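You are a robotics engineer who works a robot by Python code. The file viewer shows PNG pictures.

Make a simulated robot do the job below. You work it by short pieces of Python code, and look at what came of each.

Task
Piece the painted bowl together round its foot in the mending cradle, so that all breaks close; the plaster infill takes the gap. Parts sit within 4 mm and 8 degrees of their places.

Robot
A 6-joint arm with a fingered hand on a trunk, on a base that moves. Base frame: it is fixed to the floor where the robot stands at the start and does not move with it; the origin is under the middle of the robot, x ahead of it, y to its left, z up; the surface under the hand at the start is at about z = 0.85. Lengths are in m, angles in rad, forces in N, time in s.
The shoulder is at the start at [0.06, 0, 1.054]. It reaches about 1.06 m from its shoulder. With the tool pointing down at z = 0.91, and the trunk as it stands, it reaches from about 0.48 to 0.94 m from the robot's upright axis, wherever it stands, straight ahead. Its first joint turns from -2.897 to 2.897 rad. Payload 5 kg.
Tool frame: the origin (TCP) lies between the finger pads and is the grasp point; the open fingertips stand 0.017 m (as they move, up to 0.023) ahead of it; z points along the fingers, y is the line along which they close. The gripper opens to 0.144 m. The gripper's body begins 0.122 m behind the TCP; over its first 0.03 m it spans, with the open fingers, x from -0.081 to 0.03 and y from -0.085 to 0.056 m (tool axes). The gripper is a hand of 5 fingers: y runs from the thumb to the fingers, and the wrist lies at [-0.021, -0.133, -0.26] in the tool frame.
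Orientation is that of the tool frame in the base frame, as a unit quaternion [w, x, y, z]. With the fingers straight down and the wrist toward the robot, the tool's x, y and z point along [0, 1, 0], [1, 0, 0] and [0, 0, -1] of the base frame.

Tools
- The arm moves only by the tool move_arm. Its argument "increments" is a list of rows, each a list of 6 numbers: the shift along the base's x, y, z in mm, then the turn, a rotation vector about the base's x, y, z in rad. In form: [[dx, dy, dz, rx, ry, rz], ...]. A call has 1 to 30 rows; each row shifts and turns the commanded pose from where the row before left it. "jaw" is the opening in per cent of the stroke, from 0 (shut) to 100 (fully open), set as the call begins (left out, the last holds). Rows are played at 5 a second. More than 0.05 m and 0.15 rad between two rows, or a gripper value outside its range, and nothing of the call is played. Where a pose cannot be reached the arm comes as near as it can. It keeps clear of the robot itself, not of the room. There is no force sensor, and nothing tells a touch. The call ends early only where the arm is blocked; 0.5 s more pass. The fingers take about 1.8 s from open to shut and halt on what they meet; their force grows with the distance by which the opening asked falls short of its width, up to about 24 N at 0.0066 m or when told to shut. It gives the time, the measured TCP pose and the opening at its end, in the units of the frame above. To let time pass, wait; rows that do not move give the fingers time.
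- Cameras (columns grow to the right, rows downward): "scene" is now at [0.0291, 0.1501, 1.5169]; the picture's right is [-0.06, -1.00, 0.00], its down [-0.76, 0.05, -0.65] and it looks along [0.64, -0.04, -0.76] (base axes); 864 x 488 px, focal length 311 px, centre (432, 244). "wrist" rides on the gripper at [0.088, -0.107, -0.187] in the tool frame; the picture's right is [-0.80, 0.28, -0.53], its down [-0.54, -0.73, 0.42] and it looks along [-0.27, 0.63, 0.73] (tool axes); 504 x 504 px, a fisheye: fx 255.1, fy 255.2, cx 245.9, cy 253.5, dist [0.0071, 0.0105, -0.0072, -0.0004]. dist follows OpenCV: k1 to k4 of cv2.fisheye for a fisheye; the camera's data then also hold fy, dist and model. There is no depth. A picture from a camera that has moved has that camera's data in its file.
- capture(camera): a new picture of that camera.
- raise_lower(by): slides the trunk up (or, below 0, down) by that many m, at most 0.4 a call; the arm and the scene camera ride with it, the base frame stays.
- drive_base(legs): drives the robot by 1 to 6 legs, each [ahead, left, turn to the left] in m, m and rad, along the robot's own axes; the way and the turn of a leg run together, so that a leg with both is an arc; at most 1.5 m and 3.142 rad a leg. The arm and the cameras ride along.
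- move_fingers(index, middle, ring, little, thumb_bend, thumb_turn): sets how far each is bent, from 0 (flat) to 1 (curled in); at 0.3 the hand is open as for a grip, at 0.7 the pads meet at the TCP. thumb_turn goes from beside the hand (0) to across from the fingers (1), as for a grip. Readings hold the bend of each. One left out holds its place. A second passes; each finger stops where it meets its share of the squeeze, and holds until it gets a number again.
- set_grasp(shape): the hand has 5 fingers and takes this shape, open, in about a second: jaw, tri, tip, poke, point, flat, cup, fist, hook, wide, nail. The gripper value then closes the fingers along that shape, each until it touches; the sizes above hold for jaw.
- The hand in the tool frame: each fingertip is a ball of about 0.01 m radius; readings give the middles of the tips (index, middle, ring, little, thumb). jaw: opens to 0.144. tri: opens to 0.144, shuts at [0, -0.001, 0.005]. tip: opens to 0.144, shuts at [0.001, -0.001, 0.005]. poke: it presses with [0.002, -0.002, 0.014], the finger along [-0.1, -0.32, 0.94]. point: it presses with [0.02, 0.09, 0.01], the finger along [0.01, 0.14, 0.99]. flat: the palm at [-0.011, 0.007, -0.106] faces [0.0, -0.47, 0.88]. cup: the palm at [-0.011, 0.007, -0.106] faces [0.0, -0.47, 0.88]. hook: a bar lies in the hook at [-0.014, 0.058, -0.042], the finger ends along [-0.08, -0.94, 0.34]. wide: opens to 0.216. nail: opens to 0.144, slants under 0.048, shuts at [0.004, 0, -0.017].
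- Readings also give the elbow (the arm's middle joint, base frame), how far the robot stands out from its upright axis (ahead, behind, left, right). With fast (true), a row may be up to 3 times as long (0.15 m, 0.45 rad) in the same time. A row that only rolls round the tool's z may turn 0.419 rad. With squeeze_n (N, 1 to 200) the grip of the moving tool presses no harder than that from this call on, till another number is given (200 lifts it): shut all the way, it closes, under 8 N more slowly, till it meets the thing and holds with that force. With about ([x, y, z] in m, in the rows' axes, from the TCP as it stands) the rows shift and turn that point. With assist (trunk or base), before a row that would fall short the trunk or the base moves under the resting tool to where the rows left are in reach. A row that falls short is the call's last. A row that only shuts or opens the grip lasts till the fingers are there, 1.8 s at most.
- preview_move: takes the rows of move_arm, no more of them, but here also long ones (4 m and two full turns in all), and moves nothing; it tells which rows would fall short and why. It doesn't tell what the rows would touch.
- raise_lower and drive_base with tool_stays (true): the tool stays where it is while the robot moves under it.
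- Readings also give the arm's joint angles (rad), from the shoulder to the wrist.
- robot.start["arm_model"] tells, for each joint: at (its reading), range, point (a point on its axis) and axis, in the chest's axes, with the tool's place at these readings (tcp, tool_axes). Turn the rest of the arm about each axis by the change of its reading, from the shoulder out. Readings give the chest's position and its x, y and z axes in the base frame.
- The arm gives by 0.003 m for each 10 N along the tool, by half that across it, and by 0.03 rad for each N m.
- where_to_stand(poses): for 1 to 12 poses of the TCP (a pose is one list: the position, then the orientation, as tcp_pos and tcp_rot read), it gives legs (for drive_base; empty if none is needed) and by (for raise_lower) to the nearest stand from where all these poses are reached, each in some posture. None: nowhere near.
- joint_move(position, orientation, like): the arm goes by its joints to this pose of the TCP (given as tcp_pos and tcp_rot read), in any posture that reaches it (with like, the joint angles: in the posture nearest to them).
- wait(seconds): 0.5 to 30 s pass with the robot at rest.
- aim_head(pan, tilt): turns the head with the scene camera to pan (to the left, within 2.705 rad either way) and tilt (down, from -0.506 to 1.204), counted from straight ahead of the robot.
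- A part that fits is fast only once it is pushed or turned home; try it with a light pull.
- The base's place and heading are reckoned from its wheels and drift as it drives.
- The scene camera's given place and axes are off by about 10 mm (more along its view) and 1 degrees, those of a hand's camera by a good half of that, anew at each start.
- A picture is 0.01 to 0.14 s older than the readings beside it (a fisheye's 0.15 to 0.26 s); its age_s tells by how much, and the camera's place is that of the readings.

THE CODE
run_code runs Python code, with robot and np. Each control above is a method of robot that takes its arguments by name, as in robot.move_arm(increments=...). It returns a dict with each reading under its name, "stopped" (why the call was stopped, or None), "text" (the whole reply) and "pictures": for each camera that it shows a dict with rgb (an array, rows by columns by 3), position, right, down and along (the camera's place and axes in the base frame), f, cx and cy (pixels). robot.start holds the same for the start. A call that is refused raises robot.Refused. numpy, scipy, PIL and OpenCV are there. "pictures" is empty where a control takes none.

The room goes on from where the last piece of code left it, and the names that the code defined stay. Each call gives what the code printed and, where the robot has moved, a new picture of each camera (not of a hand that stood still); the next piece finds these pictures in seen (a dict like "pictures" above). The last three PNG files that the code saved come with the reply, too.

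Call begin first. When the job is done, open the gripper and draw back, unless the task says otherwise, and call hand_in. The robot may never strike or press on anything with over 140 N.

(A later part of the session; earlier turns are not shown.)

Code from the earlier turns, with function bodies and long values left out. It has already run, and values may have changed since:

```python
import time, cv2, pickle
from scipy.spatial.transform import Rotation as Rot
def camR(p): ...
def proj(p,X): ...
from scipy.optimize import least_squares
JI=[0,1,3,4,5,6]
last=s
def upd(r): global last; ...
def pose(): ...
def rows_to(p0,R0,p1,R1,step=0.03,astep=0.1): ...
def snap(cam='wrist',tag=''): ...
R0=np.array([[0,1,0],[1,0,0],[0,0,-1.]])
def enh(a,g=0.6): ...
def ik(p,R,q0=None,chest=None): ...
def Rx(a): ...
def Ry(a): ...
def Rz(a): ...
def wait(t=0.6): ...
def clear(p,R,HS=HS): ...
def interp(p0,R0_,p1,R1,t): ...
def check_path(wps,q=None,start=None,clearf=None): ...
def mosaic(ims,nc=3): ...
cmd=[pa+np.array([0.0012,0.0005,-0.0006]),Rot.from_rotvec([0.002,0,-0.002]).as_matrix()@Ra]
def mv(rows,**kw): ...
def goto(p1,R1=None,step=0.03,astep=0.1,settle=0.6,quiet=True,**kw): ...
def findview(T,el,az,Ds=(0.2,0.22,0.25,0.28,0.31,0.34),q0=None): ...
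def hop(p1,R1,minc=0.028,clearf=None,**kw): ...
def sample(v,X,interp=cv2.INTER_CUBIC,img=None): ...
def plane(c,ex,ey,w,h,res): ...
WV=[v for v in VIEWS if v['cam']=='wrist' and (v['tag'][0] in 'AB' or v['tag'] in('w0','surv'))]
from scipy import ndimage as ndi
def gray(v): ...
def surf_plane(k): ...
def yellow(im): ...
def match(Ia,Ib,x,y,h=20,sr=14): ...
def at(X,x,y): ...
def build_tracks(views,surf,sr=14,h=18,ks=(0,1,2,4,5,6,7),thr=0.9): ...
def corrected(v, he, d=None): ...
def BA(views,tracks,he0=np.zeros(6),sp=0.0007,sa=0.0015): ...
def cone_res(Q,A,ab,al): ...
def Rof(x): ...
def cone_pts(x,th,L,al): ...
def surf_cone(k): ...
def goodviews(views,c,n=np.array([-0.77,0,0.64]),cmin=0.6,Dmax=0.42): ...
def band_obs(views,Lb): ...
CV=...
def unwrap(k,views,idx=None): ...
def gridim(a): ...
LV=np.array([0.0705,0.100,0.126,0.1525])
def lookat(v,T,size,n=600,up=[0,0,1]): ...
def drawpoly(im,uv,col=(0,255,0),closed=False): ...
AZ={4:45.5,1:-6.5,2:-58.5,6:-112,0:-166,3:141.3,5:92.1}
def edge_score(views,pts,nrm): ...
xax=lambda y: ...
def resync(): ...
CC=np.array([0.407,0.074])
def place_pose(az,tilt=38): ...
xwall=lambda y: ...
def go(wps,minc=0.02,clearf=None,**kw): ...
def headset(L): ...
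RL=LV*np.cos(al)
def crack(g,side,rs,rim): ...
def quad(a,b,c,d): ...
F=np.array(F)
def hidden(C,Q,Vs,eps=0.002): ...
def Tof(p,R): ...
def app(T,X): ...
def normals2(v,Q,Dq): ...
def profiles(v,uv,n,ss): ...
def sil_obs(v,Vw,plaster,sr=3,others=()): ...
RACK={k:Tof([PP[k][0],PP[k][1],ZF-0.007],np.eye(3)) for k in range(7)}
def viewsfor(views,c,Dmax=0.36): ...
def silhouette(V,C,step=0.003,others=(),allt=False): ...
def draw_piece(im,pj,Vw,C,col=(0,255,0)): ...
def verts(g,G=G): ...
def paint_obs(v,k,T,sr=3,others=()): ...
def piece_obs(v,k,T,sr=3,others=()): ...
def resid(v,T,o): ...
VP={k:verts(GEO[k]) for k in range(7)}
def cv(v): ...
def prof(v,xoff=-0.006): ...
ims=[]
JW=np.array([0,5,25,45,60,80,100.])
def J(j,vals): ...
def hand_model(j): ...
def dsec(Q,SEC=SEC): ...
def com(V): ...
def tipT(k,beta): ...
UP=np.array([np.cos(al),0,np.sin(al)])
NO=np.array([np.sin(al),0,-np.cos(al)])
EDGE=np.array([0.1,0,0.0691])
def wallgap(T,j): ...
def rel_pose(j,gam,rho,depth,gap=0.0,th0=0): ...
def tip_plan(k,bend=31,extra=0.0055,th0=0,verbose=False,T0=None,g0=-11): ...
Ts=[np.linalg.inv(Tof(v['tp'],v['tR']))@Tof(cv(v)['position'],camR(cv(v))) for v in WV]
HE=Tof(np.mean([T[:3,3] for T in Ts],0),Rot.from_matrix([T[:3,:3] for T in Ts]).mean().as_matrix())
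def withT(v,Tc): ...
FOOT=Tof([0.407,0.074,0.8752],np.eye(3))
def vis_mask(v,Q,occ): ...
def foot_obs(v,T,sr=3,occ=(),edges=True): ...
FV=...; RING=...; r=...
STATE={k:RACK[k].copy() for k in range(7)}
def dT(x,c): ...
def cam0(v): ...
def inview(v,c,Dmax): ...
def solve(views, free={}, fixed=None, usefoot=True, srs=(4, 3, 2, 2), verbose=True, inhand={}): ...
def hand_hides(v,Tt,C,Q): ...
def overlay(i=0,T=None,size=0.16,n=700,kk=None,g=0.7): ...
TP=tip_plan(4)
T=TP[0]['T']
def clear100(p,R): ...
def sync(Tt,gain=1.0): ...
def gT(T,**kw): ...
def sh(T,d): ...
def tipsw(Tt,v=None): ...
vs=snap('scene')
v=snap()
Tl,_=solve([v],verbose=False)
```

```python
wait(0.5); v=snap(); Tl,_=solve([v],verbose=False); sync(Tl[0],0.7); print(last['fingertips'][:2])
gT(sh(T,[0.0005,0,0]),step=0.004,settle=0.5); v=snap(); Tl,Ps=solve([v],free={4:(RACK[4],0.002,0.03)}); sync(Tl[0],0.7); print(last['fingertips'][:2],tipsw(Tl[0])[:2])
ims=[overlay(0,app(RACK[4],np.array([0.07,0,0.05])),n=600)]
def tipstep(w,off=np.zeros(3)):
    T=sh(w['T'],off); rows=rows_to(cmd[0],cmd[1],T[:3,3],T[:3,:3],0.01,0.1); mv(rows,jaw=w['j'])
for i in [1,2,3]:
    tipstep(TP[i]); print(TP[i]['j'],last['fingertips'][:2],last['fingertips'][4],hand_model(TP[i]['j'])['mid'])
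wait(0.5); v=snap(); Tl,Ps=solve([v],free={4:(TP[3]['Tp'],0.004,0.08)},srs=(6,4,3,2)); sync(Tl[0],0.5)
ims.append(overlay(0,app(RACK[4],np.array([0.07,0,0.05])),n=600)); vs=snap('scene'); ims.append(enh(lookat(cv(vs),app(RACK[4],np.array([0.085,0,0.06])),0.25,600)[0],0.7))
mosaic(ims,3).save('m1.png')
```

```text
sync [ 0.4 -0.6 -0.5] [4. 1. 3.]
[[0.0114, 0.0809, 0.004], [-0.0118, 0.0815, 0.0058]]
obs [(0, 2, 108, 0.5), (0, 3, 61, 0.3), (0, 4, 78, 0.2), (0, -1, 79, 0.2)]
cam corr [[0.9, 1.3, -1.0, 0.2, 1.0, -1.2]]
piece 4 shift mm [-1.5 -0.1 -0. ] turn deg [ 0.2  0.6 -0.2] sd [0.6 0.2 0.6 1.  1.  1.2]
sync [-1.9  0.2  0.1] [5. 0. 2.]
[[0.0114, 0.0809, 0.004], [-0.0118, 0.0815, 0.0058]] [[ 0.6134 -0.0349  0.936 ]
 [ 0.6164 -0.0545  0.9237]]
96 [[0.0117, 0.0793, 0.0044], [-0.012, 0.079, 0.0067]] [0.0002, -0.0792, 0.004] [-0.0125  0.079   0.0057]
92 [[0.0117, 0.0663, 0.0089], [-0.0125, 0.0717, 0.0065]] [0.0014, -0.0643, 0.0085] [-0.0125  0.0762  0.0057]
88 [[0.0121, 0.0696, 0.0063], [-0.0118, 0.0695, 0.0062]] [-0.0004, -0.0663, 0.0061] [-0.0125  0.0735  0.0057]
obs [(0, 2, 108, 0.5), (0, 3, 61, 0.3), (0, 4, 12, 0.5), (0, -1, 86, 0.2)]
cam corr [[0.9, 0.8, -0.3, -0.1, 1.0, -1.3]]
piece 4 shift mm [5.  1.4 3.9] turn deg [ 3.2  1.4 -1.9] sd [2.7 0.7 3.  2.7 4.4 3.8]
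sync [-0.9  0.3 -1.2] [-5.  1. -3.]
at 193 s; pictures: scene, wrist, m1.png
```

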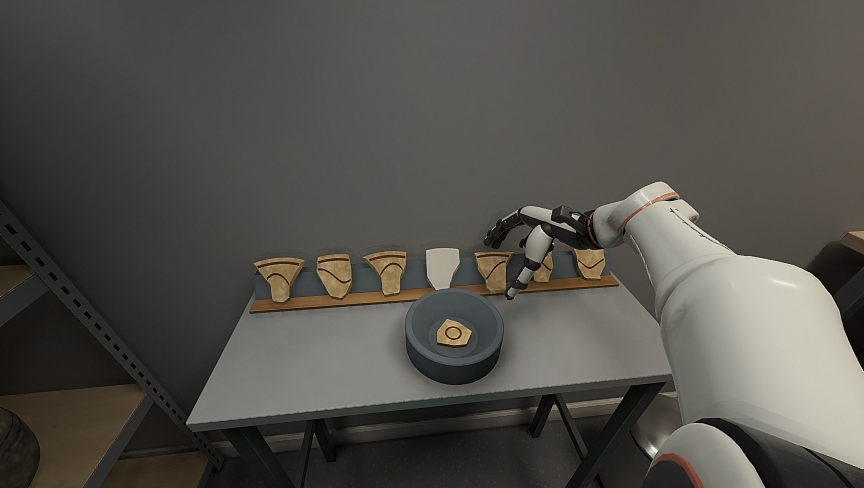

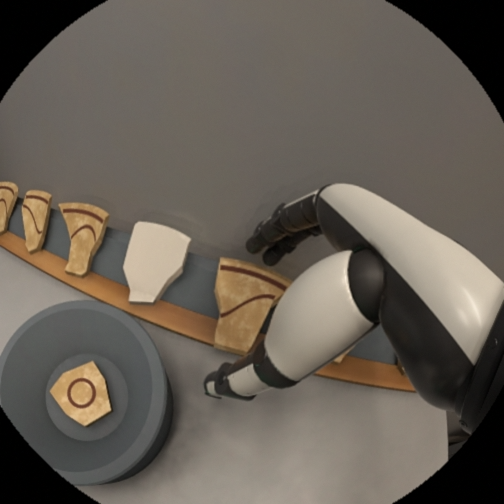

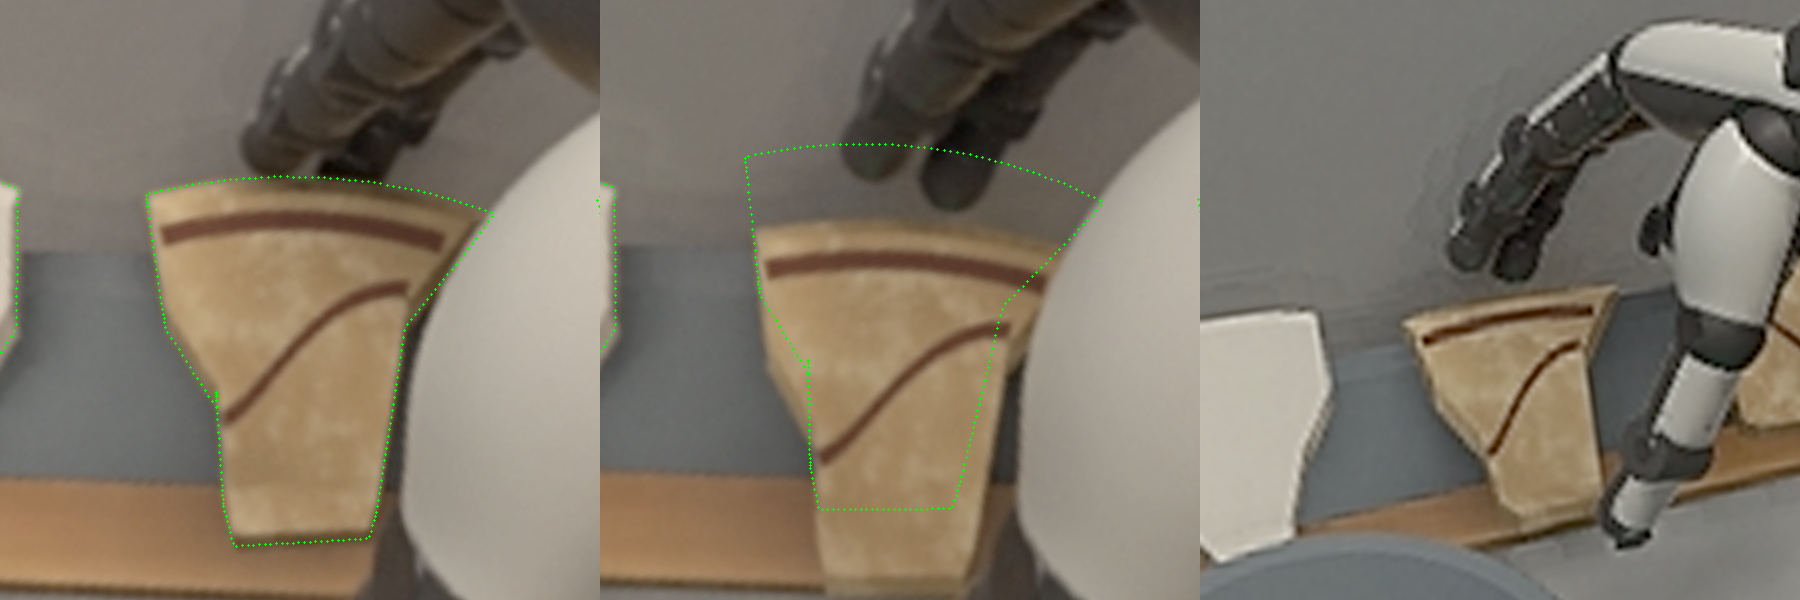

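```python
def search(views,k,inits,inhand=False,**kw):
    best=None
    for T0 in inits:
        try:
            d={k:(T0,0.006,0.15)}
            Tl,Ps=solve(views,**({'inhand':d} if inhand else {'free':d}),srs=(7,5,3,2),verbose=False,**kw)
        except Exception as e: print(e); continue
        sc_=0
        for i,w in enumerate(solve.cams):
            o=piece_obs(w,k,solve.Tw[i][k],2); sc_+=np.sum(np.abs(resid(w,solve.Tw[i][k],o))<1.5)
        if best is None or sc_>best[0]: best=(sc_,Ps[k])
    print('score',best[0]); return best[1]
heel=np.array([0.046,0,0])
inits=[RACK[4]@dT(np.r_[dx,0,dz,0,np.radians(a),0],heel) for dx,dz,a in [(-0.008,0,7),(-0.012,0,11),(-0.016,0,14),(-0.02,0,18)]]
Tb=search([v,vs],4,inits)
Tl,Ps=solve([v,vs],free={4:(Tb,0.003,0.05)})
def report(k,T,ref):
    D=np.linalg.inv(ref)@T; print('k',k,'heel shift',((app(D,heel)-heel)*1000).round(1),'turn deg',np.degrees(Rot.from_matrix(D[:3,:3]).as_rotvec()).round(1),'rim',app(T,EDGE),'minz',app(T,VP[k])[:,2].min().round(4))
report(4,Ps[4],RACK[4]); STATE[4]=Ps[4]
mosaic([overlay(i,app(RACK[4],np.array([0.06,0,0.04])),n=700) for i in (0,1)],2).save('m1.png')
print(last['fingertips'],last['gripper_width'],last['bend'])
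```

```text
score 156
obs [(0, 2, 108, 0.5), (0, 3, 61, 0.3), (0, 4, 76, 0.3), (0, -1, 86, 0.2), (1, 0, 99, 0.3), (1, 1, 96, 0.5), (1, 2, 97, 0.5), (1, 3, 48, 0.5), (1, 5, 26, 0.5), (1, 6, 41, 0.3), (1, 4, 99, 0.7), (1, -1, 86, 0.2)]
cam corr [[0.9, 0.9, -0.2, -0.4, 1.2, -0.9], [0.0, -0.6, 0.6, 0.1, 0.3, 0.0]]
piece 4 shift mm [ 0. -0. -0.] turn deg [0.  0.2 0. ] sd [0.5 0.2 0.5 1.  1.  0.9]
k 4 heel shift [-21.6   0.7   2.8] turn deg [ 0.3 15.  -2.4] rim [ 0.6014 -0.0452  0.9175] minz 0.8648
[[0.0118, 0.0733, 0.0049], [-0.0121, 0.073, 0.0051], [-0.0368, -0.0104, -0.0812], [-0.0521, -0.0106, -0.0909], [-0.0009, -0.0737, 0.0035]] 0.1239 [0.35, 0.35, 0.96, 0.98, 0.36, 0.98]
at 193 s; pictures: m1.png
```

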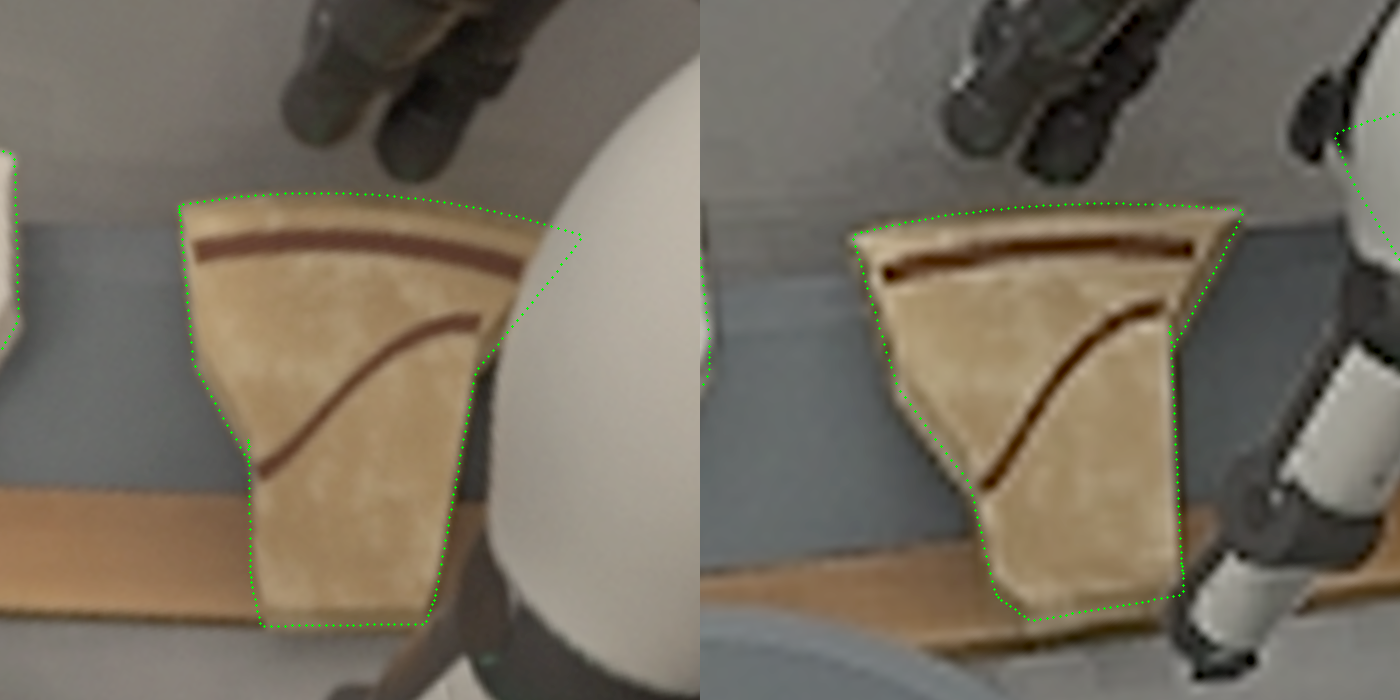

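```python
goto(cmd[0]+[-0.01,0,0.03],step=0.01,settle=0); goto(cmd[0]+[-0.05,0,0.08],settle=0.5)
def trace(n=5,**kw):
    mv([[0]*6],**kw); t0=last['time']; out=[]
    for i in range(n):
        f_=last['fingertips']; out.append((round(last['time']-t0,1),round(f_[0][1]*1000,1),round(f_[1][1]*1000,1),round(f_[4][1]*1000,1))); mv([[0]*6])
    print(kw,out)
trace(jaw=50); trace(jaw=46); trace(jaw=42); trace(jaw=38); trace(jaw=45); trace(jaw=52)
trace(jaw=45,squeeze_n=4); trace(jaw=38); trace(jaw=45); trace(jaw=0); trace(jaw=12); trace(jaw=18)
```

```text
{'jaw': 50} [(0.0, 46.0, 45.4, -47.0), (0.3, 46.0, 45.4, -47.0), (0.6, 46.0, 45.4, -47.0), (0.9, 46.0, 45.4, -47.0), (1.2, 46.0, 45.4, -47.0)]
{'jaw': 46} [(0.0, 43.1, 43.0, -44.9), (0.3, 43.1, 43.0, -45.0), (0.6, 43.1, 43.0, -45.0), (0.9, 43.1, 43.0, -45.0), (1.2, 43.1, 43.0, -45.0)]
{'jaw': 42} [(0.0, 39.6, 39.6, -40.9), (0.3, 39.6, 39.6, -40.9), (0.6, 39.6, 39.6, -42.3), (0.9, 39.6, 39.6, -42.3), (1.2, 39.6, 39.6, -42.3)]
{'jaw': 38} [(0.0, 35.5, 36.9, -38.2), (0.4, 37.0, 36.9, -39.2), (0.7, 37.0, 36.9, -39.2), (1.0, 37.0, 36.9, -39.2), (1.3, 37.0, 36.9, -39.2)]
{'jaw': 45} [(0.0, 42.6, 41.7, -42.6), (0.3, 42.6, 41.7, -42.6), (0.6, 42.6, 41.7, -42.6), (0.9, 42.6, 41.7, -42.6), (1.2, 42.6, 41.7, -42.6)]
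{'jaw': 52} [(0.0, 47.1, 47.3, -48.1), (0.3, 47.1, 47.3, -48.1), (0.6, 47.1, 47.3, -48.1), (0.9, 47.1, 47.3, -48.1), (1.2, 47.1, 47.3, -48.1)]
{'jaw': 45, 'squeeze_n': 4} [(0.0, 42.8, 43.1, -42.6), (0.4, 42.1, 42.2, -44.3), (0.7, 42.1, 42.2, -44.3), (1.0, 42.1, 42.2, -44.3), (1.3, 42.1, 42.2, -44.3)]
{'jaw': 38} [(0.0, 36.9, 37.6, -36.4), (0.6, 36.6, 37.9, -39.1), (0.9, 36.6, 37.5, -39.1), (1.2, 36.6, 37.5, -39.1), (1.5, 36.6, 37.5, -39.1)]
{'jaw': 45} [(0.0, 41.3, 41.7, -44.1), (0.3, 41.3, 41.7, -44.1), (0.6, 41.3, 41.7, -44.1), (0.9, 41.3, 41.7, -44.1), (1.2, 41.3, 41.7, -44.1)]
{'jaw': 0} [(0.0, 5.4, 7.0, -8.4), (0.7, 4.0, 5.1, -8.4), (1.1, 4.0, 5.1, -8.4), (1.4, 4.0, 5.1, -8.4), (1.7, 4.0, 5.1, -8.4)]
{'jaw': 12} [(0.0, 19.1, 19.4, -19.9), (0.3, 19.1, 19.4, -19.9), (0.6, 19.1, 19.4, -19.9), (0.9, 19.1, 19.4, -19.9), (1.2, 19.1, 19.4, -19.9)]
{'jaw': 18} [(0.0, 23.3, 23.2, -23.4), (0.3, 23.3, 23.2, -23.4), (0.6, 23.3, 23.2, -23.4), (0.9, 23.3, 23.2, -23.4), (1.2, 23.3, 23.2, -23.4)]
at 228 s; pictures: scene, wrist
```

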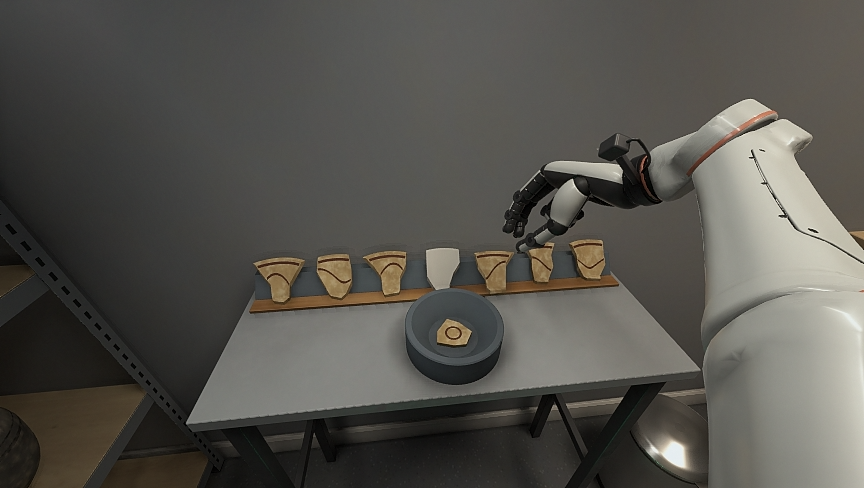

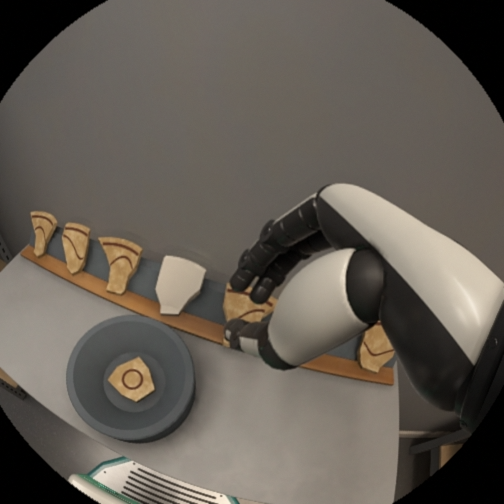

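```python
from scipy.spatial import cKDTree
def cloud(V,h=0.0006):
    out=[]
    for a,b,c in V[F]:
        n=int(np.ceil(max(np.linalg.norm(b-a),np.linalg.norm(c-a),np.linalg.norm(c-b))/h)); i,j=np.meshgrid(np.arange(n+1),np.arange(n+1)); m=i+j<=n
        out.append(a+np.outer(i[m]/n,b-a)+np.outer(j[m]/n,c-a))
    Q=np.concatenate(out); _,ix=np.unique(np.round(Q/(h*0.6)).astype(int),axis=0,return_index=True); return Q[ix]
CL={k:cloud(VP[k]) for k in range(7)}; KD={k:cKDTree(CL[k]) for k in range(7)}
def dpoly(q,P_):
    best=np.full(len(q),9.); ins=np.zeros(len(q),bool)
    for a,b in zip(P_,np.roll(P_,-1,0)):
        t=np.clip((q-a)@(b-a)/((b-a)@(b-a)),0,1); best=np.minimum(best,np.linalg.norm(q-a-t[:,None]*(b-a),axis=1))
        if a[1]!=b[1]: ins^=((a[1]>q[:,1])!=(b[1]>q[:,1]))&(q[:,0]<a[0]+(q[:,1]-a[1])/(b[1]-a[1])*(b[0]-a[0]))
    return np.where(ins,-best,best)
RSEC=np.array([[0.014,0.84],[0.014,0.862],[0.046,0.862],[0.077,0.902],[0.097,0.902],[0.097,0.84]])
CSEC=np.array([[-0.01,0.84],[-0.01,0.8752],[0.037,0.8752],[0.037,0.870],[0.046,0.870],[0.0757,0.908],[0.09,0.908],[0.09,0.84]])
def env_d(Q,state,skip=None,parts=False):
    d={'wall':xwall(Q[:,1])-Q[:,0],'table':Q[:,2]-0.85,'rack':dpoly(np.c_[Q[:,0]-xax(Q[:,1]),Q[:,2]],RSEC),'cradle':dpoly(np.c_[np.hypot(*(Q[:,:2]-CC).T),Q[:,2]],CSEC),'shelf':0.72-Q[:,1]}
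    for k,T in state.items():
        if k==skip: continue
        q=(Q-T[:3,3])@T[:3,:3]; near=np.linalg.norm(q-[0.069,0,0.038],axis=1)<0.11; dd=np.full(len(Q),0.045)
        if near.any(): dd[near]=KD[k].query(q[near],distance_upper_bound=0.045)[0].clip(0,0.045)
        d[k]=np.where(dd>=0.045,0.2,dd)
    return d if parts else np.min(list(d.values()),0)
_HM={}
def HSph(j):
    j=int(round(j))
    if j not in _HM:
        S=hand_model(j)['S']; ex=[]
        for a,b,n in [(1,5,1),(5,6,2),(6,10,4),(0,3,1),(3,4,2),(4,9,4),(2,18,1),(18,19,3),(14,15,2),(16,17,2),(14,11,2),(16,12,2)]:
            for t in np.arange(1,n+1)/(n+1): ex.append(S[a]*(1-t)+S[b]*t)
        ex.append([0,S[2,1]-0.004,0.011,0.006]); _HM[j]=np.r_[S,ex]
    return _HM[j]
def hand_gap(T,j,state,skip=None,parts=False):
    S=HSph(j); d=env_d(app(T,S[:,:3]),state,skip,parts)
    return {k:round(float((v-S[:,3]).min()*1000),1) for k,v in d.items() if (v-S[:,3]).min()<0.03} if parts else (d-S[:,3]).min()
j_of=lambda y: np.interp(y,[0.0104,0.014,0.0282,0.0424,0.0533,0.068,0.0817],JW)
def contacts(k,Tr,j0=70):
    out=[]
    for x,z,sg,r_,nm in [(0.0123,0.0057,1,0.01,'sidx'),(-0.0125,0.0057,1,0.01,'smid'),(0,0.004,-1,0.011,None)]:
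        y=0.075; t=np.array([0,0.004,0.008,0.012])[:,None]
        for it in range(25):
            sl=np.radians(np.interp(j_of(y),JW,[50,49,43,35,28,17,6] if nm=='smid' else [38,36,28,18,8,-4,-16] if nm else [28,27,22,18,14,5,-8]))
            c=app(Tr,np.array([x,sg*y,z])+t*np.array([0,sg*np.sin(sl),-np.cos(sl)])); d,ix=KD[k].query(c); m=d.argmin()
            if d[m]-r_<5e-5 or y<0.005: break
            y-=d[m]-r_
        if d[m]-r_>3e-4: return None
        out.append((CL[k][ix[m]],(CL[k][ix[m]]-c[m])/d[m],y))
    return out
_A,_B=[a.ravel()[:,None] for a in np.meshgrid(np.linspace(0.35,0.65,5),np.linspace(-0.5,0.5,21))]
def need_angle(cs):
    (p1,n1,_),(p2,n2,_),(p3,n3,_)=cs; u=lambda a:a/np.linalg.norm(a,axis=-1,keepdims=True)
    f1=_A*u(p3-p1)+_B*u(p2-p1); f2=(1-_A)*u(p3-p2)-_B*u(p2-p1); f3=-f1-f2
    return np.degrees(np.arccos(np.clip(np.minimum(np.minimum(u(f1)@n1,u(f2)@n2),u(f3)@n3).max(),-1,1)))
def edge_T(x,flip):
    # x: slant (mm from the apex), height over the inner surface (mm), yaw, pitch, roll (deg), lateral (mm)
    B=np.stack([-UP,[0,1,0],NO],1)
    if flip: B=B@Rz(180)
    R=Rot.from_rotvec(NO*np.radians(x[2])).as_matrix()@Ry(x[3])@Rot.from_rotvec(UP*np.radians(x[4])).as_matrix()@B
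    c=np.array([RL[0],0,0.005])+(x[0]/1000-LV[0])*UP-NO*x[1]/1000+R[:,1]*(-1 if flip else 1)*x[5]/1000
    return Tof(c-R[:,2]*0.005,R)
PERT=[np.zeros(3),NO*0.0015,-NO*0.0015,UP*0.002,-UP*0.002]
def eval_grip(k,x,flip,Tw,state,pert=PERT):
    x=np.array(x,float); Tr=edge_T(x,flip); cs=contacts(k,Tr)
    if cs is None: return None
    off=((cs[0][2]+cs[1][2])/2-(cs[2][2]-0.001))/2; x[5]+=off*1000*(-1 if flip else 1); Tr=edge_T(x,flip); an=[]
    for p in pert:
        c=contacts(k,sh(Tr,p))
        if c is None: return None
        if not an: cs=c
        an.append(need_angle(c))
    jc=j_of(max(cs[0][2],cs[1][2])); jo=jc+7
    g=min(hand_gap(Tw@Tr,jo,state,k),hand_gap(Tw@Tr,j_of(min(cs[0][2],cs[1][2])),state,k))
    return dict(x=x,Tr=Tr,ang=max(an),ang0=an[0],gap=g,jc=jc,jo=jo,dy=(cs[0][2]-cs[1][2])*1000,cs=cs,flip=flip)
rng=np.random.default_rng(0)
def best_grip(k,flip,state,Lr=(90,140),n=60,mingap=0.0015,extra=None):
    def cost(g): return 999 if g is None else g['ang']+15*max(0,(mingap-g['gap'])*1000)+0.12*abs(g['x'][0]-113)+0.5*abs(g['dy'])+0.1*abs(g['x'][2])+(extra(g) if extra else 0)
    pop=[eval_grip(k,[rng.uniform(*Lr),rng.uniform(2,10),rng.uniform(-20,20),rng.uniform(-5,10),rng.uniform(-4,4),0],flip,state[k],state) for _ in range(n)]
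    pop=sorted([g for g in pop if g],key=cost)[:4]
    for it in range(n*2):
        g=pop[it%len(pop)]; x=g['x']+rng.normal(size=6)*[3,1,4,3,2,0]*(1 if it<n else 0.4); x[0]=np.clip(x[0],*Lr); h=eval_grip(k,x,flip,state[k],state)
        if cost(h)<cost(g): pop[it%len(pop)]=h
        if it==n: pop=sorted(pop,key=cost)[:2]
    return min(pop,key=cost)
def gs(g): return 'flip %d x %s ang %.0f/%.0f gap %.1f jc %.0f dy %.1f'%(g['flip'],g['x'].round(1),g['ang0'],g['ang'],g['gap']*1000,g['jc'],g['dy'])
GR={}; t0=time.time()
for k in range(7):
    for flip in (0,1):
        GR[k,flip]=best_grip(k,flip,STATE,n=40); print(k,gs(GR[k,flip]),hand_gap(STATE[k]@GR[k,flip]['Tr'],GR[k,flip]['jo'],STATE,k,True),round(time.time()-t0))
```

```text
0 flip 0 x [139.1   7.1   4.7   8.1  -0.2  -1.1] ang 27/27 gap 2.3 jc 67 dy -0.2 {'wall': 29.8, 'rack': 8.1, 1: 2.3} 1
0 flip 1 x [127.8   8.5 -18.6   7.2   0.8  -6. ] ang 43/44 gap 1.8 jc 59 dy 0.0 {'wall': 29.5, 'rack': 1.8, 1: 3.3} 3
1 flip 0 x [124.6   8.9 -25.3  -3.8   2.7   1.1] ang 32/32 gap 3.3 jc 51 dy -0.6 {'table': 28.6, 'rack': 3.5, 0: 16.2, 2: 4.0} 4
1 flip 1 x [133.6   5.6  -5.6   9.6   1.1   3.3] ang 8/12 gap 1.6 jc 51 dy -1.7 {'rack': 2.1, 0: 2.4, 2: 2.3} 5
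2 flip 0 x [140.    4.5   6.1   4.2  -0.9   4.2] ang 8/16 gap 6.6 jc 63 dy 7.2 {'wall': 25.9, 'rack': 7.0, 1: 6.6, 3: 13.3} 6
2 flip 1 x [137.3   6.8   1.6   6.7  -1.8   7.7] ang 18/23 gap 3.2 jc 63 dy 2.1 {'rack': 3.3, 1: 4.8, 3: 15.2} 7
3 flip 0 x [134.4   4.2   9.1   7.6  -3.1  -2.4] ang 10/10 gap 2.6 jc 56 dy -4.6 {'wall': 26.8, 'rack': 2.6, 2: 8.6, 4: 9.5} 7
3 flip 1 x [139.1   3.1  -2.   -3.1  -0.5  -2.6] ang 13/16 gap 1.8 jc 52 dy 0.6 {'rack': 2.1, 'cradle': 1.8, 2: 12.9, 4: 3.9} 8
4 flip 0 x [94.7  3.3 -1.1  2.1 -0.3  1.3] ang 13/14 gap 1.5 jc 45 dy -12.2 {'table': 18.8, 'rack': 1.5, 'cradle': 20.1, 3: 12.2} 9
4 flip 1 x [90.   4.  -5.6 -1.3 -1.1 -1.6] ang 14/14 gap 6.9 jc 36 dy 5.1 {'table': 19.7, 'rack': 7.7, 'cradle': 15.7} 11
5 flip 0 x [125.    3.5 -11.2  11.2   4.   -0.4] ang 33/39 gap 1.6 jc 43 dy -2.8 {'rack': 1.6, 4: 2.8, 6: 7.1} 12
5 flip 1 x [136.    6.4  -7.5   2.    1.8  -0.3] ang 41/41 gap 3.8 jc 49 dy 11.2 {'rack': 4.9, 4: 5.0, 6: 4.8} 13
6 flip 0 x [135.8   5.4  10.9   1.5  -2.2   4.1] ang 19/21 gap 3.1 jc 55 dy -0.9 {'wall': 25.9, 'rack': 3.1, 5: 12.0} 14
6 flip 1 x [133.7   5.6   5.2   9.2  -2.7   5.8] ang 22/24 gap 2.0 jc 57 dy -1.0 {'rack': 2.4, 5: 9.3} 15
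at 228 s; pictures: none, as the robot has not moved
```

```python
def bowlT(az,dz=0): return Tof([CC[0],CC[1],0.8702+dz],Rz(az))
SEQ=[6,2,1,0,4,5,3]; STG={6:-112,2:-25,1:28,0:158,4:85,5:117,3:141.3}
def iks(T,ch,seeds=None):
    out=[]; w=T[:3,3]+T[:3,:3]@[-0.021,-0.133,-0.26]; q1=-np.arctan2(w[1],w[0]-0.06)
    for q4 in (-2,0,2):
        for q5 in (1.2,-1.2):
            for q6 in (-2,0,2):
                q,e=ik(T[:3,3],T[:3,:3],np.array([q1,0,0,2,q4,q5,q6]),ch)
                if e<1e-4 and not any(np.abs(q-o).max()<0.01 for o in out): out.append(q)
    return out
st=dict(STATE); t0=time.time()
for k in SEQ:
    for flip in (0,1):
        Ts=bowlT(STG[k],0.003 if k!=3 else 0.018)
        g=best_grip(k,flip,st,n=70,Lr=(90,138),extra=lambda g:8*max(0,2-1000*hand_gap(Ts@g['Tr'],g['jo']-2,st,k))); GR[k,flip]=g
        print(k,gs(g),hand_gap(st[k]@g['Tr'],g['jo'],st,k,True),'| stage',hand_gap(Ts@g['Tr'],g['jo']-2,st,k,True))
        for h in (0.835,):
            print('    pick',[q[JI].round(1) for q in iks(st[k]@g['Tr'],[0,0,h])],'put',[q[JI].round(1) for q in iks(Ts@g['Tr'],[0,0,h])])
    st[k]=bowlT(AZ[k])
print(time.time()-t0)
```

```text
6 flip 0 x [138.    1.9   3.3  -0.7   3.4   4.7] ang 5/13 gap 3.3 jc 60 dy -6.5 {'rack': 3.5, 5: 8.9} | stage {'cradle': 10.6}
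    pick [array([ 0.9,  0.3,  1.6, -1.4, -1.9,  0.8]), array([0.9, 0.3, 1.6, 0.5, 1.9, 2.7])] put [array([-0.7, -0.3,  2.2, -1.8,  2.1,  0.2]), array([-0.7, -0.3,  2.2,  2.8, -2.1, -1.5])]
6 flip 1 x [138.    6.1   9.5  12.3  -0.9   7. ] ang 16/24 gap 1.8 jc 60 dy -2.8 {'rack': 2.0, 5: 7.3} | stage {'wall': 6.8, 'cradle': 2.1}
    pick [array([ 0.4, -0.2,  2. , -0.8,  0.8,  1.7]), array([ 0.4, -0.2,  2. ,  2.7, -0.8, -1. ])] put []
2 flip 0 x [136.2   6.3   3.9  -8.3   1.1   6.2] ang 10/12 gap 3.2 jc 64 dy -6.6 {'rack': 3.9, 'cradle': 12.6, 1: 3.9, 3: 13.8} | stage {'cradle': 11.3, 6: 5.6}
    pick [array([-0.2, -0.4,  2.3, -1.5, -0.5,  0.4])] put []
2 flip 1 x [138.    7.3  -0.8   9.7  -0.3   7.3] ang 17/23 gap 4.4 jc 64 dy 2.9 {'rack': 4.5, 1: 4.8, 3: 13.7} | stage {'cradle': 9.8, 6: 2.4}
    pick [array([-0.8,  0.1,  1.8, -1.5,  1.8,  2.3]), array([-0.8,  0.1,  1.8,  2.7, -1.8,  0.2])] put [array([-0.7, -0.1,  2. , -1.6,  2.1,  2.3])]
1 flip 0 x [138.    2.6   3.9   8.2   3.1   3.3] ang 14/20 gap 1.4 jc 50 dy -1.6 {'rack': 4.0, 0: 1.4} | stage {'cradle': 9.8, 2: 6.2}
    pick [array([-0.4, -0.1,  2. ,  0.8,  0.6, -2.2]), array([-0.4, -0.1,  2. , -2.1, -0.6,  1.3])] put [array([ 0.3, -0.3,  2.1,  0.5,  1.8,  3. ]), array([ 0.3, -0.3,  2.1, -1.5, -1.8,  1. ])]
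1 flip 1 x [134.5   6.7 -10.3   5.    0.9   3.9] ang 14/16 gap 1.7 jc 50 dy 0.1 {'rack': 1.7, 0: 5.3} | stage {'cradle': 6.3, 2: 2.7}
    pick [array([-1. ,  0.3,  1.6, -1.7,  1.9,  2.3]), array([-1. ,  0.3,  1.6,  2.7, -1.9,  0.3])] put [array([-0.7, -0.8,  2.5, -1.4,  1. ,  2.1]), array([-0.7, -0.8,  2.5,  2.3, -1. , -0.5])]
0 flip 0 x [138.    6.6   3.    1.3   0.8  -0.7] ang 19/22 gap 5.3 jc 71 dy -5.2 {'rack': 5.8} | stage {'wall': 7.8, 'cradle': 12.4, 6: 15.3}
    pick [array([-0.7, -0. ,  1.9,  0.2,  0.2, -1.4])] put []
0 flip 1 x [137.9   5.6  -2.   -2.6  -0.8   0.9] ang 16/19 gap 3.3 jc 73 dy 7.0 {'rack': 3.7} | stage {'cradle': 10.8, 1: 18.0, 6: 11.6}
    pick [array([-1.1,  0.6,  1.2, -1.8,  2.1,  2.3]), array([-1.1,  0.6,  1.2,  2.8, -2.1,  0.6])] put [array([ 0.2,  0. ,  1.9, -0.2,  2.5, -2.1])]
4 flip 0 x [138.    6.8  -9.7   6.    1.2  -5.5] ang 12/17 gap 3.2 jc 63 dy -0.3 {'rack': 3.6, 3: 4.1, 5: 3.2} | stage {'cradle': 2.0, 0: 27.1, 1: 29.5}
    pick [array([ 0.4,  0. ,  1.7,  0.3,  1.6, -2.9]), array([ 0.4,  0. ,  1.7, -1.9, -1.6,  1.2])] put [array([ 0. ,  0.1,  1.7, -0.6,  2.8,  1.6]), array([ 0. ,  0.1,  1.7, -1.3, -2.8,  0.9])]
4 flip 1 x [136.1   5.1 -13.9  15.9   1.5  -1.1] ang 11/20 gap 1.9 jc 58 dy -2.7 {'rack': 2.2, 3: 8.7, 5: 6.6} | stage {'cradle': 4.6, 0: 25.4, 1: 28.1}
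    pick [array([-0.2, -0.1,  1.9, -1.3,  1.4,  1.6]), array([-0.2, -0.1,  1.9,  2.7, -1.4, -0.7])] put [array([ 0.1, -0.7,  2.4,  0.6,  1. , -0.7]), array([ 0.1, -0.7,  2.4, -2. , -1. ,  2.9])]
5 flip 0 x [138.    6.4 -10.9   2.2   3.9  -1.6] ang 36/40 gap 2.4 jc 50 dy -8.5 {'rack': 3.2} | stage {'wall': 1.0, 'cradle': 2.6, 0: -1.6, 4: 7.0}
    pick [array([ 0.7,  0.1,  1.7, -1.6, -1.8,  0.7]), array([0.7, 0.1, 1.7, 0.4, 1.8, 2.8])] put []
5 flip 1 x [138.    4.2 -21.1   5.9   5.5  -0.9] ang 34/35 gap 1.7 jc 40 dy -1.0 {'wall': 19.9, 'rack': 1.7} | stage {'cradle': 5.5, 0: 4.9, 4: 8.1}
    pick [array([ 0.2, -0.4,  2.3, -1.4,  0.5,  2.1]), array([ 0.2, -0.4,  2.3,  2. , -0.5, -0.8])] put [array([ 0.3, -0.3,  2.2,  0.5,  1.9, -1.7]), array([ 0.3, -0.3,  2.2, -1.4, -1.9,  2.6])]
3 flip 0 x [138.    5.1 -10.4  15.8   8.4  -3.3] ang 45/57 gap 8.0 jc 53 dy 2.1 {'rack': 9.0} | stage {'cradle': 22.5, 0: 1.2, 5: 1.8}
    pick [array([ 0.2, -0.1,  1.8,  0.4,  1.5, -2.8]), array([ 0.2, -0.1,  1.8, -1.9, -1.5,  1.2])] put []
3 flip 1 x [136.7   5.4  -2.5  19.   -0.1  -2.6] ang 4/13 gap 3.7 jc 53 dy 1.2 {'rack': 4.5, 1: 3.7, 2: 7.1, 4: 19.6} | stage {'cradle': 24.7, 0: -4.1, 4: 27.8, 5: -4.8}
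    pick [array([-0.5, -0.1,  1.9, -1.4,  1.6,  2. ]), array([-0.5, -0.1,  1.9,  2.7, -1.6, -0.2])] put [array([ 0.3, -0.3,  2. ,  0.2,  2. , -1.7]), array([ 0.3, -0.3,  2. , -1.6, -2. ,  2.8])]
44.226874351501465
at 228 s; pictures: none, as the robot has not moved
```

```python
_hm0=hand_model
def hand_model(j):
    m=_hm0(j); S=m['S']
    S[14]=[-0.037,0.037,-0.047,0.011]; S[15]=[-0.036,-0.001,-0.048,0.011]; S[16]=[-0.058,0.033,-0.057,0.011]; S[17]=[-0.054,-0.003,-0.058,0.011]; S[12]=[-0.066,0.036,-0.112,0.016]
    m['S']=np.r_[S,[[-0.062,0.005,-0.13,0.02],[-0.06,-0.03,-0.15,0.022]]]; return m
_HM.clear()
def plan_grip(k,Ts,Lr=(100,137),n=120,mingap=0.002):
    ex=lambda g:8*max(0,4-1000*hand_gap(Ts@g['Tr'],g['jo']-1,STATE,k))+0.5*max(0,8-g['x'][3])
    g=best_grip(k,1,STATE,n=n,Lr=Lr,extra=ex,mingap=mingap)
    print(k,gs(g),hand_gap(STATE[k]@g['Tr'],g['jo'],STATE,k,True),'| stage',hand_gap(Ts@g['Tr'],g['jo']-1,STATE,k,True))
    for p,n_,y in g['cs']: print('   contact r %.1f az %.1f z %.1f'%(np.hypot(*p[:2])*1000,np.degrees(np.arctan2(p[1],p[0])),p[2]*1000),'n(tool)',(g['Tr'][:3,:3].T@n_).round(2),'y %.1f'%(y*1000))
    return g
g=plan_grip(1,bowlT(AZ[1]))
def cf(j,k=None,Tin=None):
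    def f(p,R):
        T=Tof(p,R); d=hand_gap(T,j,STATE,k)
        if Tin is not None: d=min(d,env_d(app(T@Tin,VP[k]),STATE,k).min())
        return d
    return f
def W(T): return (T[:3,3].copy(),T[:3,:3].copy())
Tg=STATE[1]@g['Tr']; back=-Tg[:3,2]
wps=[(np.array([0.46,0.05,1.1]),Rz(-45)@R0),W(sh(Tg,back*0.08+[0,0,0.04])),W(sh(Tg,back*0.03))]
for i in range(1,4): print(check_path(wps[:i],start=cmd,clearf=cf(g['jo'],1)))
print([round(hand_gap(sh(Tg,back*d),g['jo'],STATE,1)*1000,1) for d in (0.03,0.02,0.01,0.005,0)],[round(hand_gap(sh(Tg,back*d),g['jo'],{1:STATE[1]})*1000,1) for d in (0.03,0.02,0.01,0.005,0)])
```

```text
1 flip 1 x [134.7   5.   -7.9   7.2   1.3   3.6] ang 10/12 gap 2.6 jc 50 dy -0.8 {'rack': 2.7, 0: 3.5, 2: 2.6} | stage {'cradle': 4.6}
   contact r 93.8 az -18.7 z 69.6 n(tool) [-0.17 -0.97 -0.16] y 45.2
   contact r 80.6 az -24.8 z 52.8 n(tool) [-0.02 -1.   -0.07] y 46.0
   contact r 82.1 az 28.2 z 54.7 n(tool) [-0.19  0.98 -0.05] y 46.6
{'clear': 0.0823, 'ikerr': 0.0, 'jump': 0.25, 'm5': 1.29, 'q': array([-0.4165, -0.2671,  0.    ,  1.5021, -1.2562,  1.9951,  0.4209])}
{'clear': 0.0823, 'ikerr': 0.0, 'jump': 0.25, 'm5': 1.29, 'q': array([-1.0524,  0.1638,  0.    ,  1.5032, -1.7468,  2.1435,  1.9845])}
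{'clear': 0.0179, 'ikerr': 0.0, 'jump': 0.25, 'm5': 1.29, 'q': array([-0.9947,  0.2352,  0.    ,  1.5971, -1.6351,  1.9394,  2.2062])}
[np.float64(17.9), np.float64(11.6), np.float64(6.0), np.float64(4.1), np.float64(2.6)] [np.float64(21.6), np.float64(13.3), np.float64(6.8), np.float64(4.8), np.float64(2.7)]
at 228 s; pictures: none, as the robot has not moved
```

```python
mv([[0]*6],jaw=float(g['jo']),squeeze_n=10)
go(wps,minc=0.012,clearf=cf(g['jo'],1))
v=snap(); Tl,Ps=solve([v]); sync(Tl[0])
gT(sh(Tg,back*0.014),step=0.008); v=snap(); Tl,Ps=solve([v],free={1:(STATE[1],0.001,0.01)}); sync(Tl[0])
print(last['fingertips'],hand_model(g['jo'])['mid'],hand_model(g['jo'])['th'])
cm=np.array([0.069,0,0.038])
def look(k,size=0.17,extra=()):
    vs=snap('scene'); c=app(solve.Tw[0][k],cm); im,pj=lookat(cv(vs),c,size*1.3,700); im=enh(im,0.7); draw_piece(im,pj,app(solve.Tw[0][k],VP[k]),cv(vs)['position'])
    mosaic([overlay(0,c,size),im,*extra],2).save('m1.png')
look(1)
```

```text
!! [ 13.8 -92.3 -55.6] time: 230.1
tcp_pos: [0.4738, -0.0423, 1.0444]
tcp_rot: [-0.114, 0.698, 0.677, 0.203]
gripper_width: 0.0791
shape: tri
bend: [0.47, 0.47, 0.95, 0.96, 0.5, 1.0]
fingertips: [[0.0131, 0.0508, 0.0048], [-0.0125, 0.0514, 0.006], [-0.0357, -0.0099, -0.0788], [-0.0523, -0.0122, -0.0877], [-0.0002, -0.0521, 0.0041]]
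joint angles: [0.593, -0.412, 0.0, 1.892, 0.353, 1.443, -0.929]
elbow: [-0.0268, 0.0589, 1.1755]
out of reach, approached as far as the arm can: row 1 (row 1: the arm would meet the robot's body; short by 0.003 m and 0.017 rad)
joints allow a turn about the tool's z of: [0.0, -1.396]
trunk travel left (down, up): [-0.243, 0.347]
robot x, y, heading: [0.0045, -0.003, 0.002]
stands out: [0.564, 0.319, 0.319, 0.319]
chest position: [-0.0003, 0.0001, 0.8361]
chest axes: [[1.0, 0.0, -0.0002], [0.0, 1.0, -0.0002], [0.0002, 0.0002, 1.0]]
head pan, tilt: [-0.099, 0.6]
Traceback (most recent call last):
  File "code43", line 3, in <module>
    go(wps,minc=0.012,clearf=cf(g['jo'],1))
    ~~^^^^^^^^^^^^^^^^^^^^^^^^^^^^^^^^^^^^^
  File "code26", line 8, in go
    for w in wps[:-1]: goto(*w,settle=0)
                       ~~~~^^^^^^^^^^^^^
  File "code13", line 16, in goto
    r=mv(rows[:30],**kw); rows=rows[30:]
  File "code13", line 10, in mv
    print('!!',(p-cmd[0])*1000,r['text']); raise Exception('move stopped or off')
                                           ^^^^^^^^^^^^^^^^^^^^^^^^^^^^^^^^^^^^^^
Exception: move stopped or off
at 230 s; pictures: scene, wrist
```

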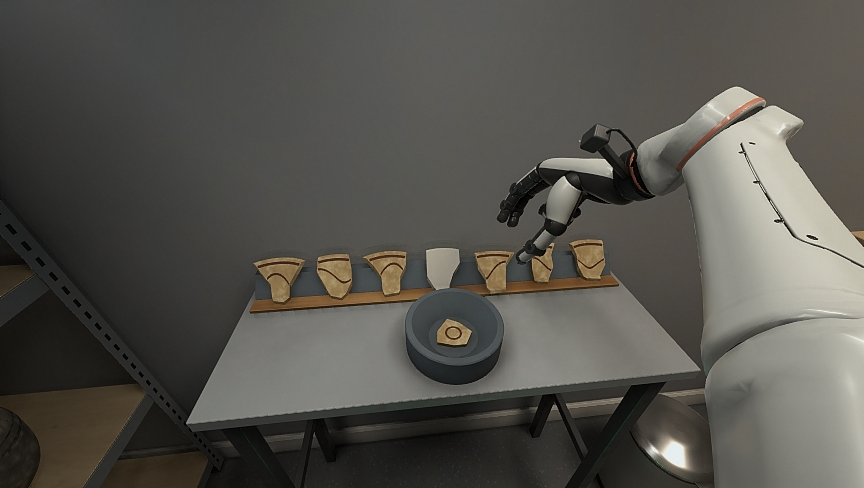

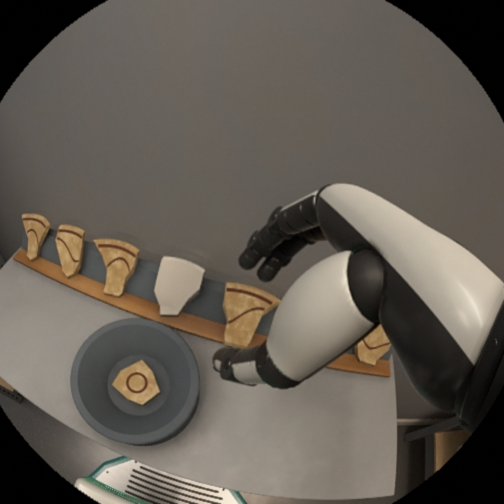

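```python
resync()
def prev(wps,short=True):
    p,R=cmd; rows=[]
    for p1,R1 in wps:
        rows.append([*map(float,(np.array(p1)-p)*1000),*map(float,Rot.from_matrix(R1@R.T).as_rotvec())]); p,R=np.array(p1),R1
    t=robot.preview_move(increments=rows)['text']; return '\n'.join(l for l in t.split('\n') if not l.startswith('fingertips'))
up=(cmd[0]+[0.02,0,0.0],Ry(10)@R0)
for az in [-166,-112,-58,45,92,118,141]:
    ws=[up]+[(place_pose(a)[0]+[0,0,0.06],place_pose(a)[1]) for a in np.linspace(0,az,5)]+[place_pose(az)]
    print(az,prev(ws))
print('edge',prev([up,(np.array([0.48,0.05,1.1]),Rz(-45)@R0),wps[1],W(Tg)]))
print('edge put',prev([up,(np.array([0.48,0.05,1.1]),Rz(-45)@R0),W(bowlT(-6,0.08)@g['Tr']),W(bowlT(-6,0)@g['Tr'])]))
print('edge stage',prev([up,(np.array([0.48,0.05,1.1]),Rz(-45)@R0)]+[W(bowlT(a,0.1)@g['Tr']) for a in (0,40,80,118)]+[W(bowlT(118,0)@g['Tr'])]))
```

```text
-166 would fall short: row 5, 6, 7 (row 5: the arm would meet the robot's body; short by 0.021 m and 0.244 rad; no clear posture reaches the last pose from here; it does with the base -0.1 m ahead and 0.0 to the left; it does with the tool turned by [-0.192, -0.436, -0.227] rad about the base axes; with assist the robot looks for a place from which the rows are in reach)
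-112 would fall short: row 7 (row 7: the arm would meet the robot's body; short by 0.057 m and 0.035 rad; the last pose is in reach with the trunk moved by -0.1 m; with assist the robot looks for a place from which the rows are in reach)
-58 every row is in reach
45 every row is in reach
92 every row is in reach
118 every row is in reach
141 every row is in reach
edge every row is in reach
edge put every row is in reach
edge stage would fall short: row 4, 5, 6, 7 (row 4: the arm would meet the robot's body; short by 0.042 m and 0.576 rad; another posture of the arm reaches the last pose; with assist the robot looks for a place from which the rows are in reach)
at 230 s; pictures: scene, wrist
```

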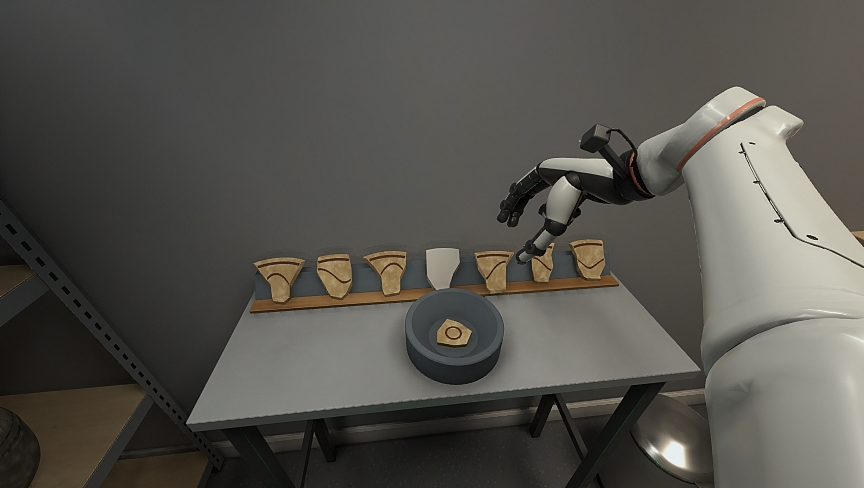

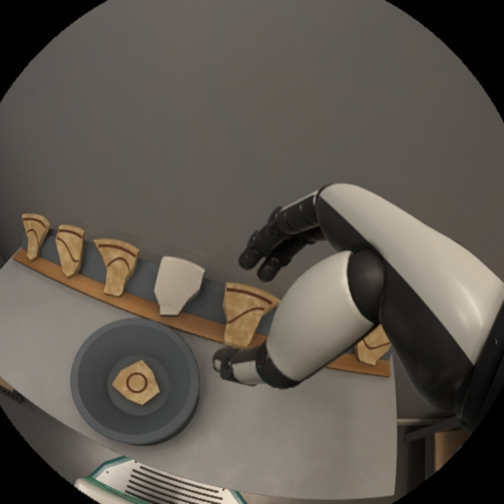

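```python
for dx,dy,h in [(-0.12,0,0.835),(-0.16,0,0.835),(-0.16,0.06,0.835),(-0.2,0.06,0.835),(-0.16,0.06,0.93)]:
    ch=np.array([dx,dy,h]); print(dx,dy,h)
    q=np.array([-0.7,0,0,2,-1.6,2,2.3]); qs=[]
    for a in range(0,145,12):
        T=bowlT(a,0.06)@g['Tr']; q,e=ik(T[:3,3],T[:3,:3],q,ch); qs.append(np.r_[q,e])
    qs=np.array(qs); print('  edge',qs.min(0).round(2),qs.max(0).round(2))
    q=np.array([0,0,0,2,-0.5,1.8,-2.3]); qs=[]
    for a in range(144,-175,-12):
        p,R=place_pose(a); q,e=ik(p+[0,0,0.03],R,q,ch); qs.append(np.r_[q,e])
    qs=np.array(qs); print('  pinch',qs.min(0).round(2),qs.max(0).round(2))
    q=np.array([-0.7,0,0,2,-1.6,2,2.3]); qs=[]
    for k in range(7):
        T=RACK[k]@g['Tr']; q,e=ik(T[:3,3],T[:3,:3],q,ch); qs.append(np.r_[q,e])
    qs=np.array(qs); print('  pick',qs.min(0).round(2),qs.max(0).round(2))
ims=[]
for pan in (2.7,-2.7):
    upd(robot.aim_head(pan=pan,tilt=0.8)); ims.append(enh(robot.capture(camera='scene')['pictures']['scene']['rgb'],0.6))
mosaic(ims,2).save('m1.png'); upd(robot.aim_head(pan=-0.1,tilt=0.55));
```

```text
-0.12 0 0.835
  edge [-0.55 -0.47  0.    1.55 -1.5   0.49 -1.82  0.  ] [0.25 0.18 0.   2.18 0.73 2.3  2.13 0.  ]
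  pinch [-0.47 -0.34  0.    0.7  -0.87  1.96 -2.7   0.  ] [ 0.16  0.61  0.    1.85 -0.63  2.35  2.48  0.  ]
  pick [-0.92 -0.01  0.    0.69 -1.73  0.5   1.87  0.  ] [ 0.33  0.86  0.    1.94 -1.16  2.06  2.29  0.  ]
-0.16 0 0.835
  edge [-0.51 -0.36  0.    1.4  -1.48  0.44 -1.79  0.  ] [0.23 0.29 0.   2.1  0.75 2.31 2.12 0.  ]
  pinch [-0.44 -0.23  0.    0.21 -1.26  1.95 -2.74  0.  ] [ 0.15  0.9   0.    1.75 -0.62  2.82  2.47  0.03]
  pick [-0.88  0.1   0.    0.21 -1.81  0.54  1.59  0.  ] [ 0.3   1.13  0.    1.82 -1.16  2.17  2.26  0.  ]
-0.16 0.06 0.835
  edge [-0.37 -0.37  0.    1.34 -1.42  0.44 -1.96  0.  ] [0.35 0.34 0.   2.11 0.74 2.49 2.1  0.  ]
  pinch [-0.32 -0.24  0.    0.21 -1.27  1.95 -2.87  0.  ] [ 0.27  0.9   0.    1.77 -0.62  2.83  2.31  0.01]
  pick [-0.82  0.1   0.    0.87 -1.63  0.45  1.87  0.  ] [ 0.41  0.76  0.    1.82 -1.    1.88  2.26  0.  ]
-0.2 0.06 0.835
  edge [-0.34 -0.26  0.    1.16 -1.41  0.42 -1.93  0.  ] [0.33 0.47 0.   2.01 0.75 2.52 2.1  0.  ]
  pinch [-0.3  -0.13  0.    0.21 -1.26  1.95 -2.9   0.  ] [ 0.25  0.91  0.    1.66 -0.62  2.81  2.31  0.1 ]
  pick [-0.78  0.2   0.    0.6  -1.65  0.5   1.84  0.  ] [ 0.38  0.91  0.    1.69 -0.99  1.91  2.22  0.  ]
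-0.16 0.06 0.93
  edge [-0.37 -0.32  0.    1.52 -1.51  0.16 -1.97  0.  ] [0.35 0.38 0.   2.3  1.05 2.24 2.39 0.  ]
  pinch [-0.32 -0.25  0.    0.86 -0.67  1.64 -2.72  0.  ] [ 0.27  0.66  0.    2.01 -0.48  2.01  2.45  0.  ]
  pick [-0.82  0.19  0.    1.06 -1.61  0.35  2.22  0.  ] [ 0.41  0.78  0.    1.95 -1.54  1.73  2.58  0.  ]
at 240 s; pictures: scene, wrist, m1.png
```

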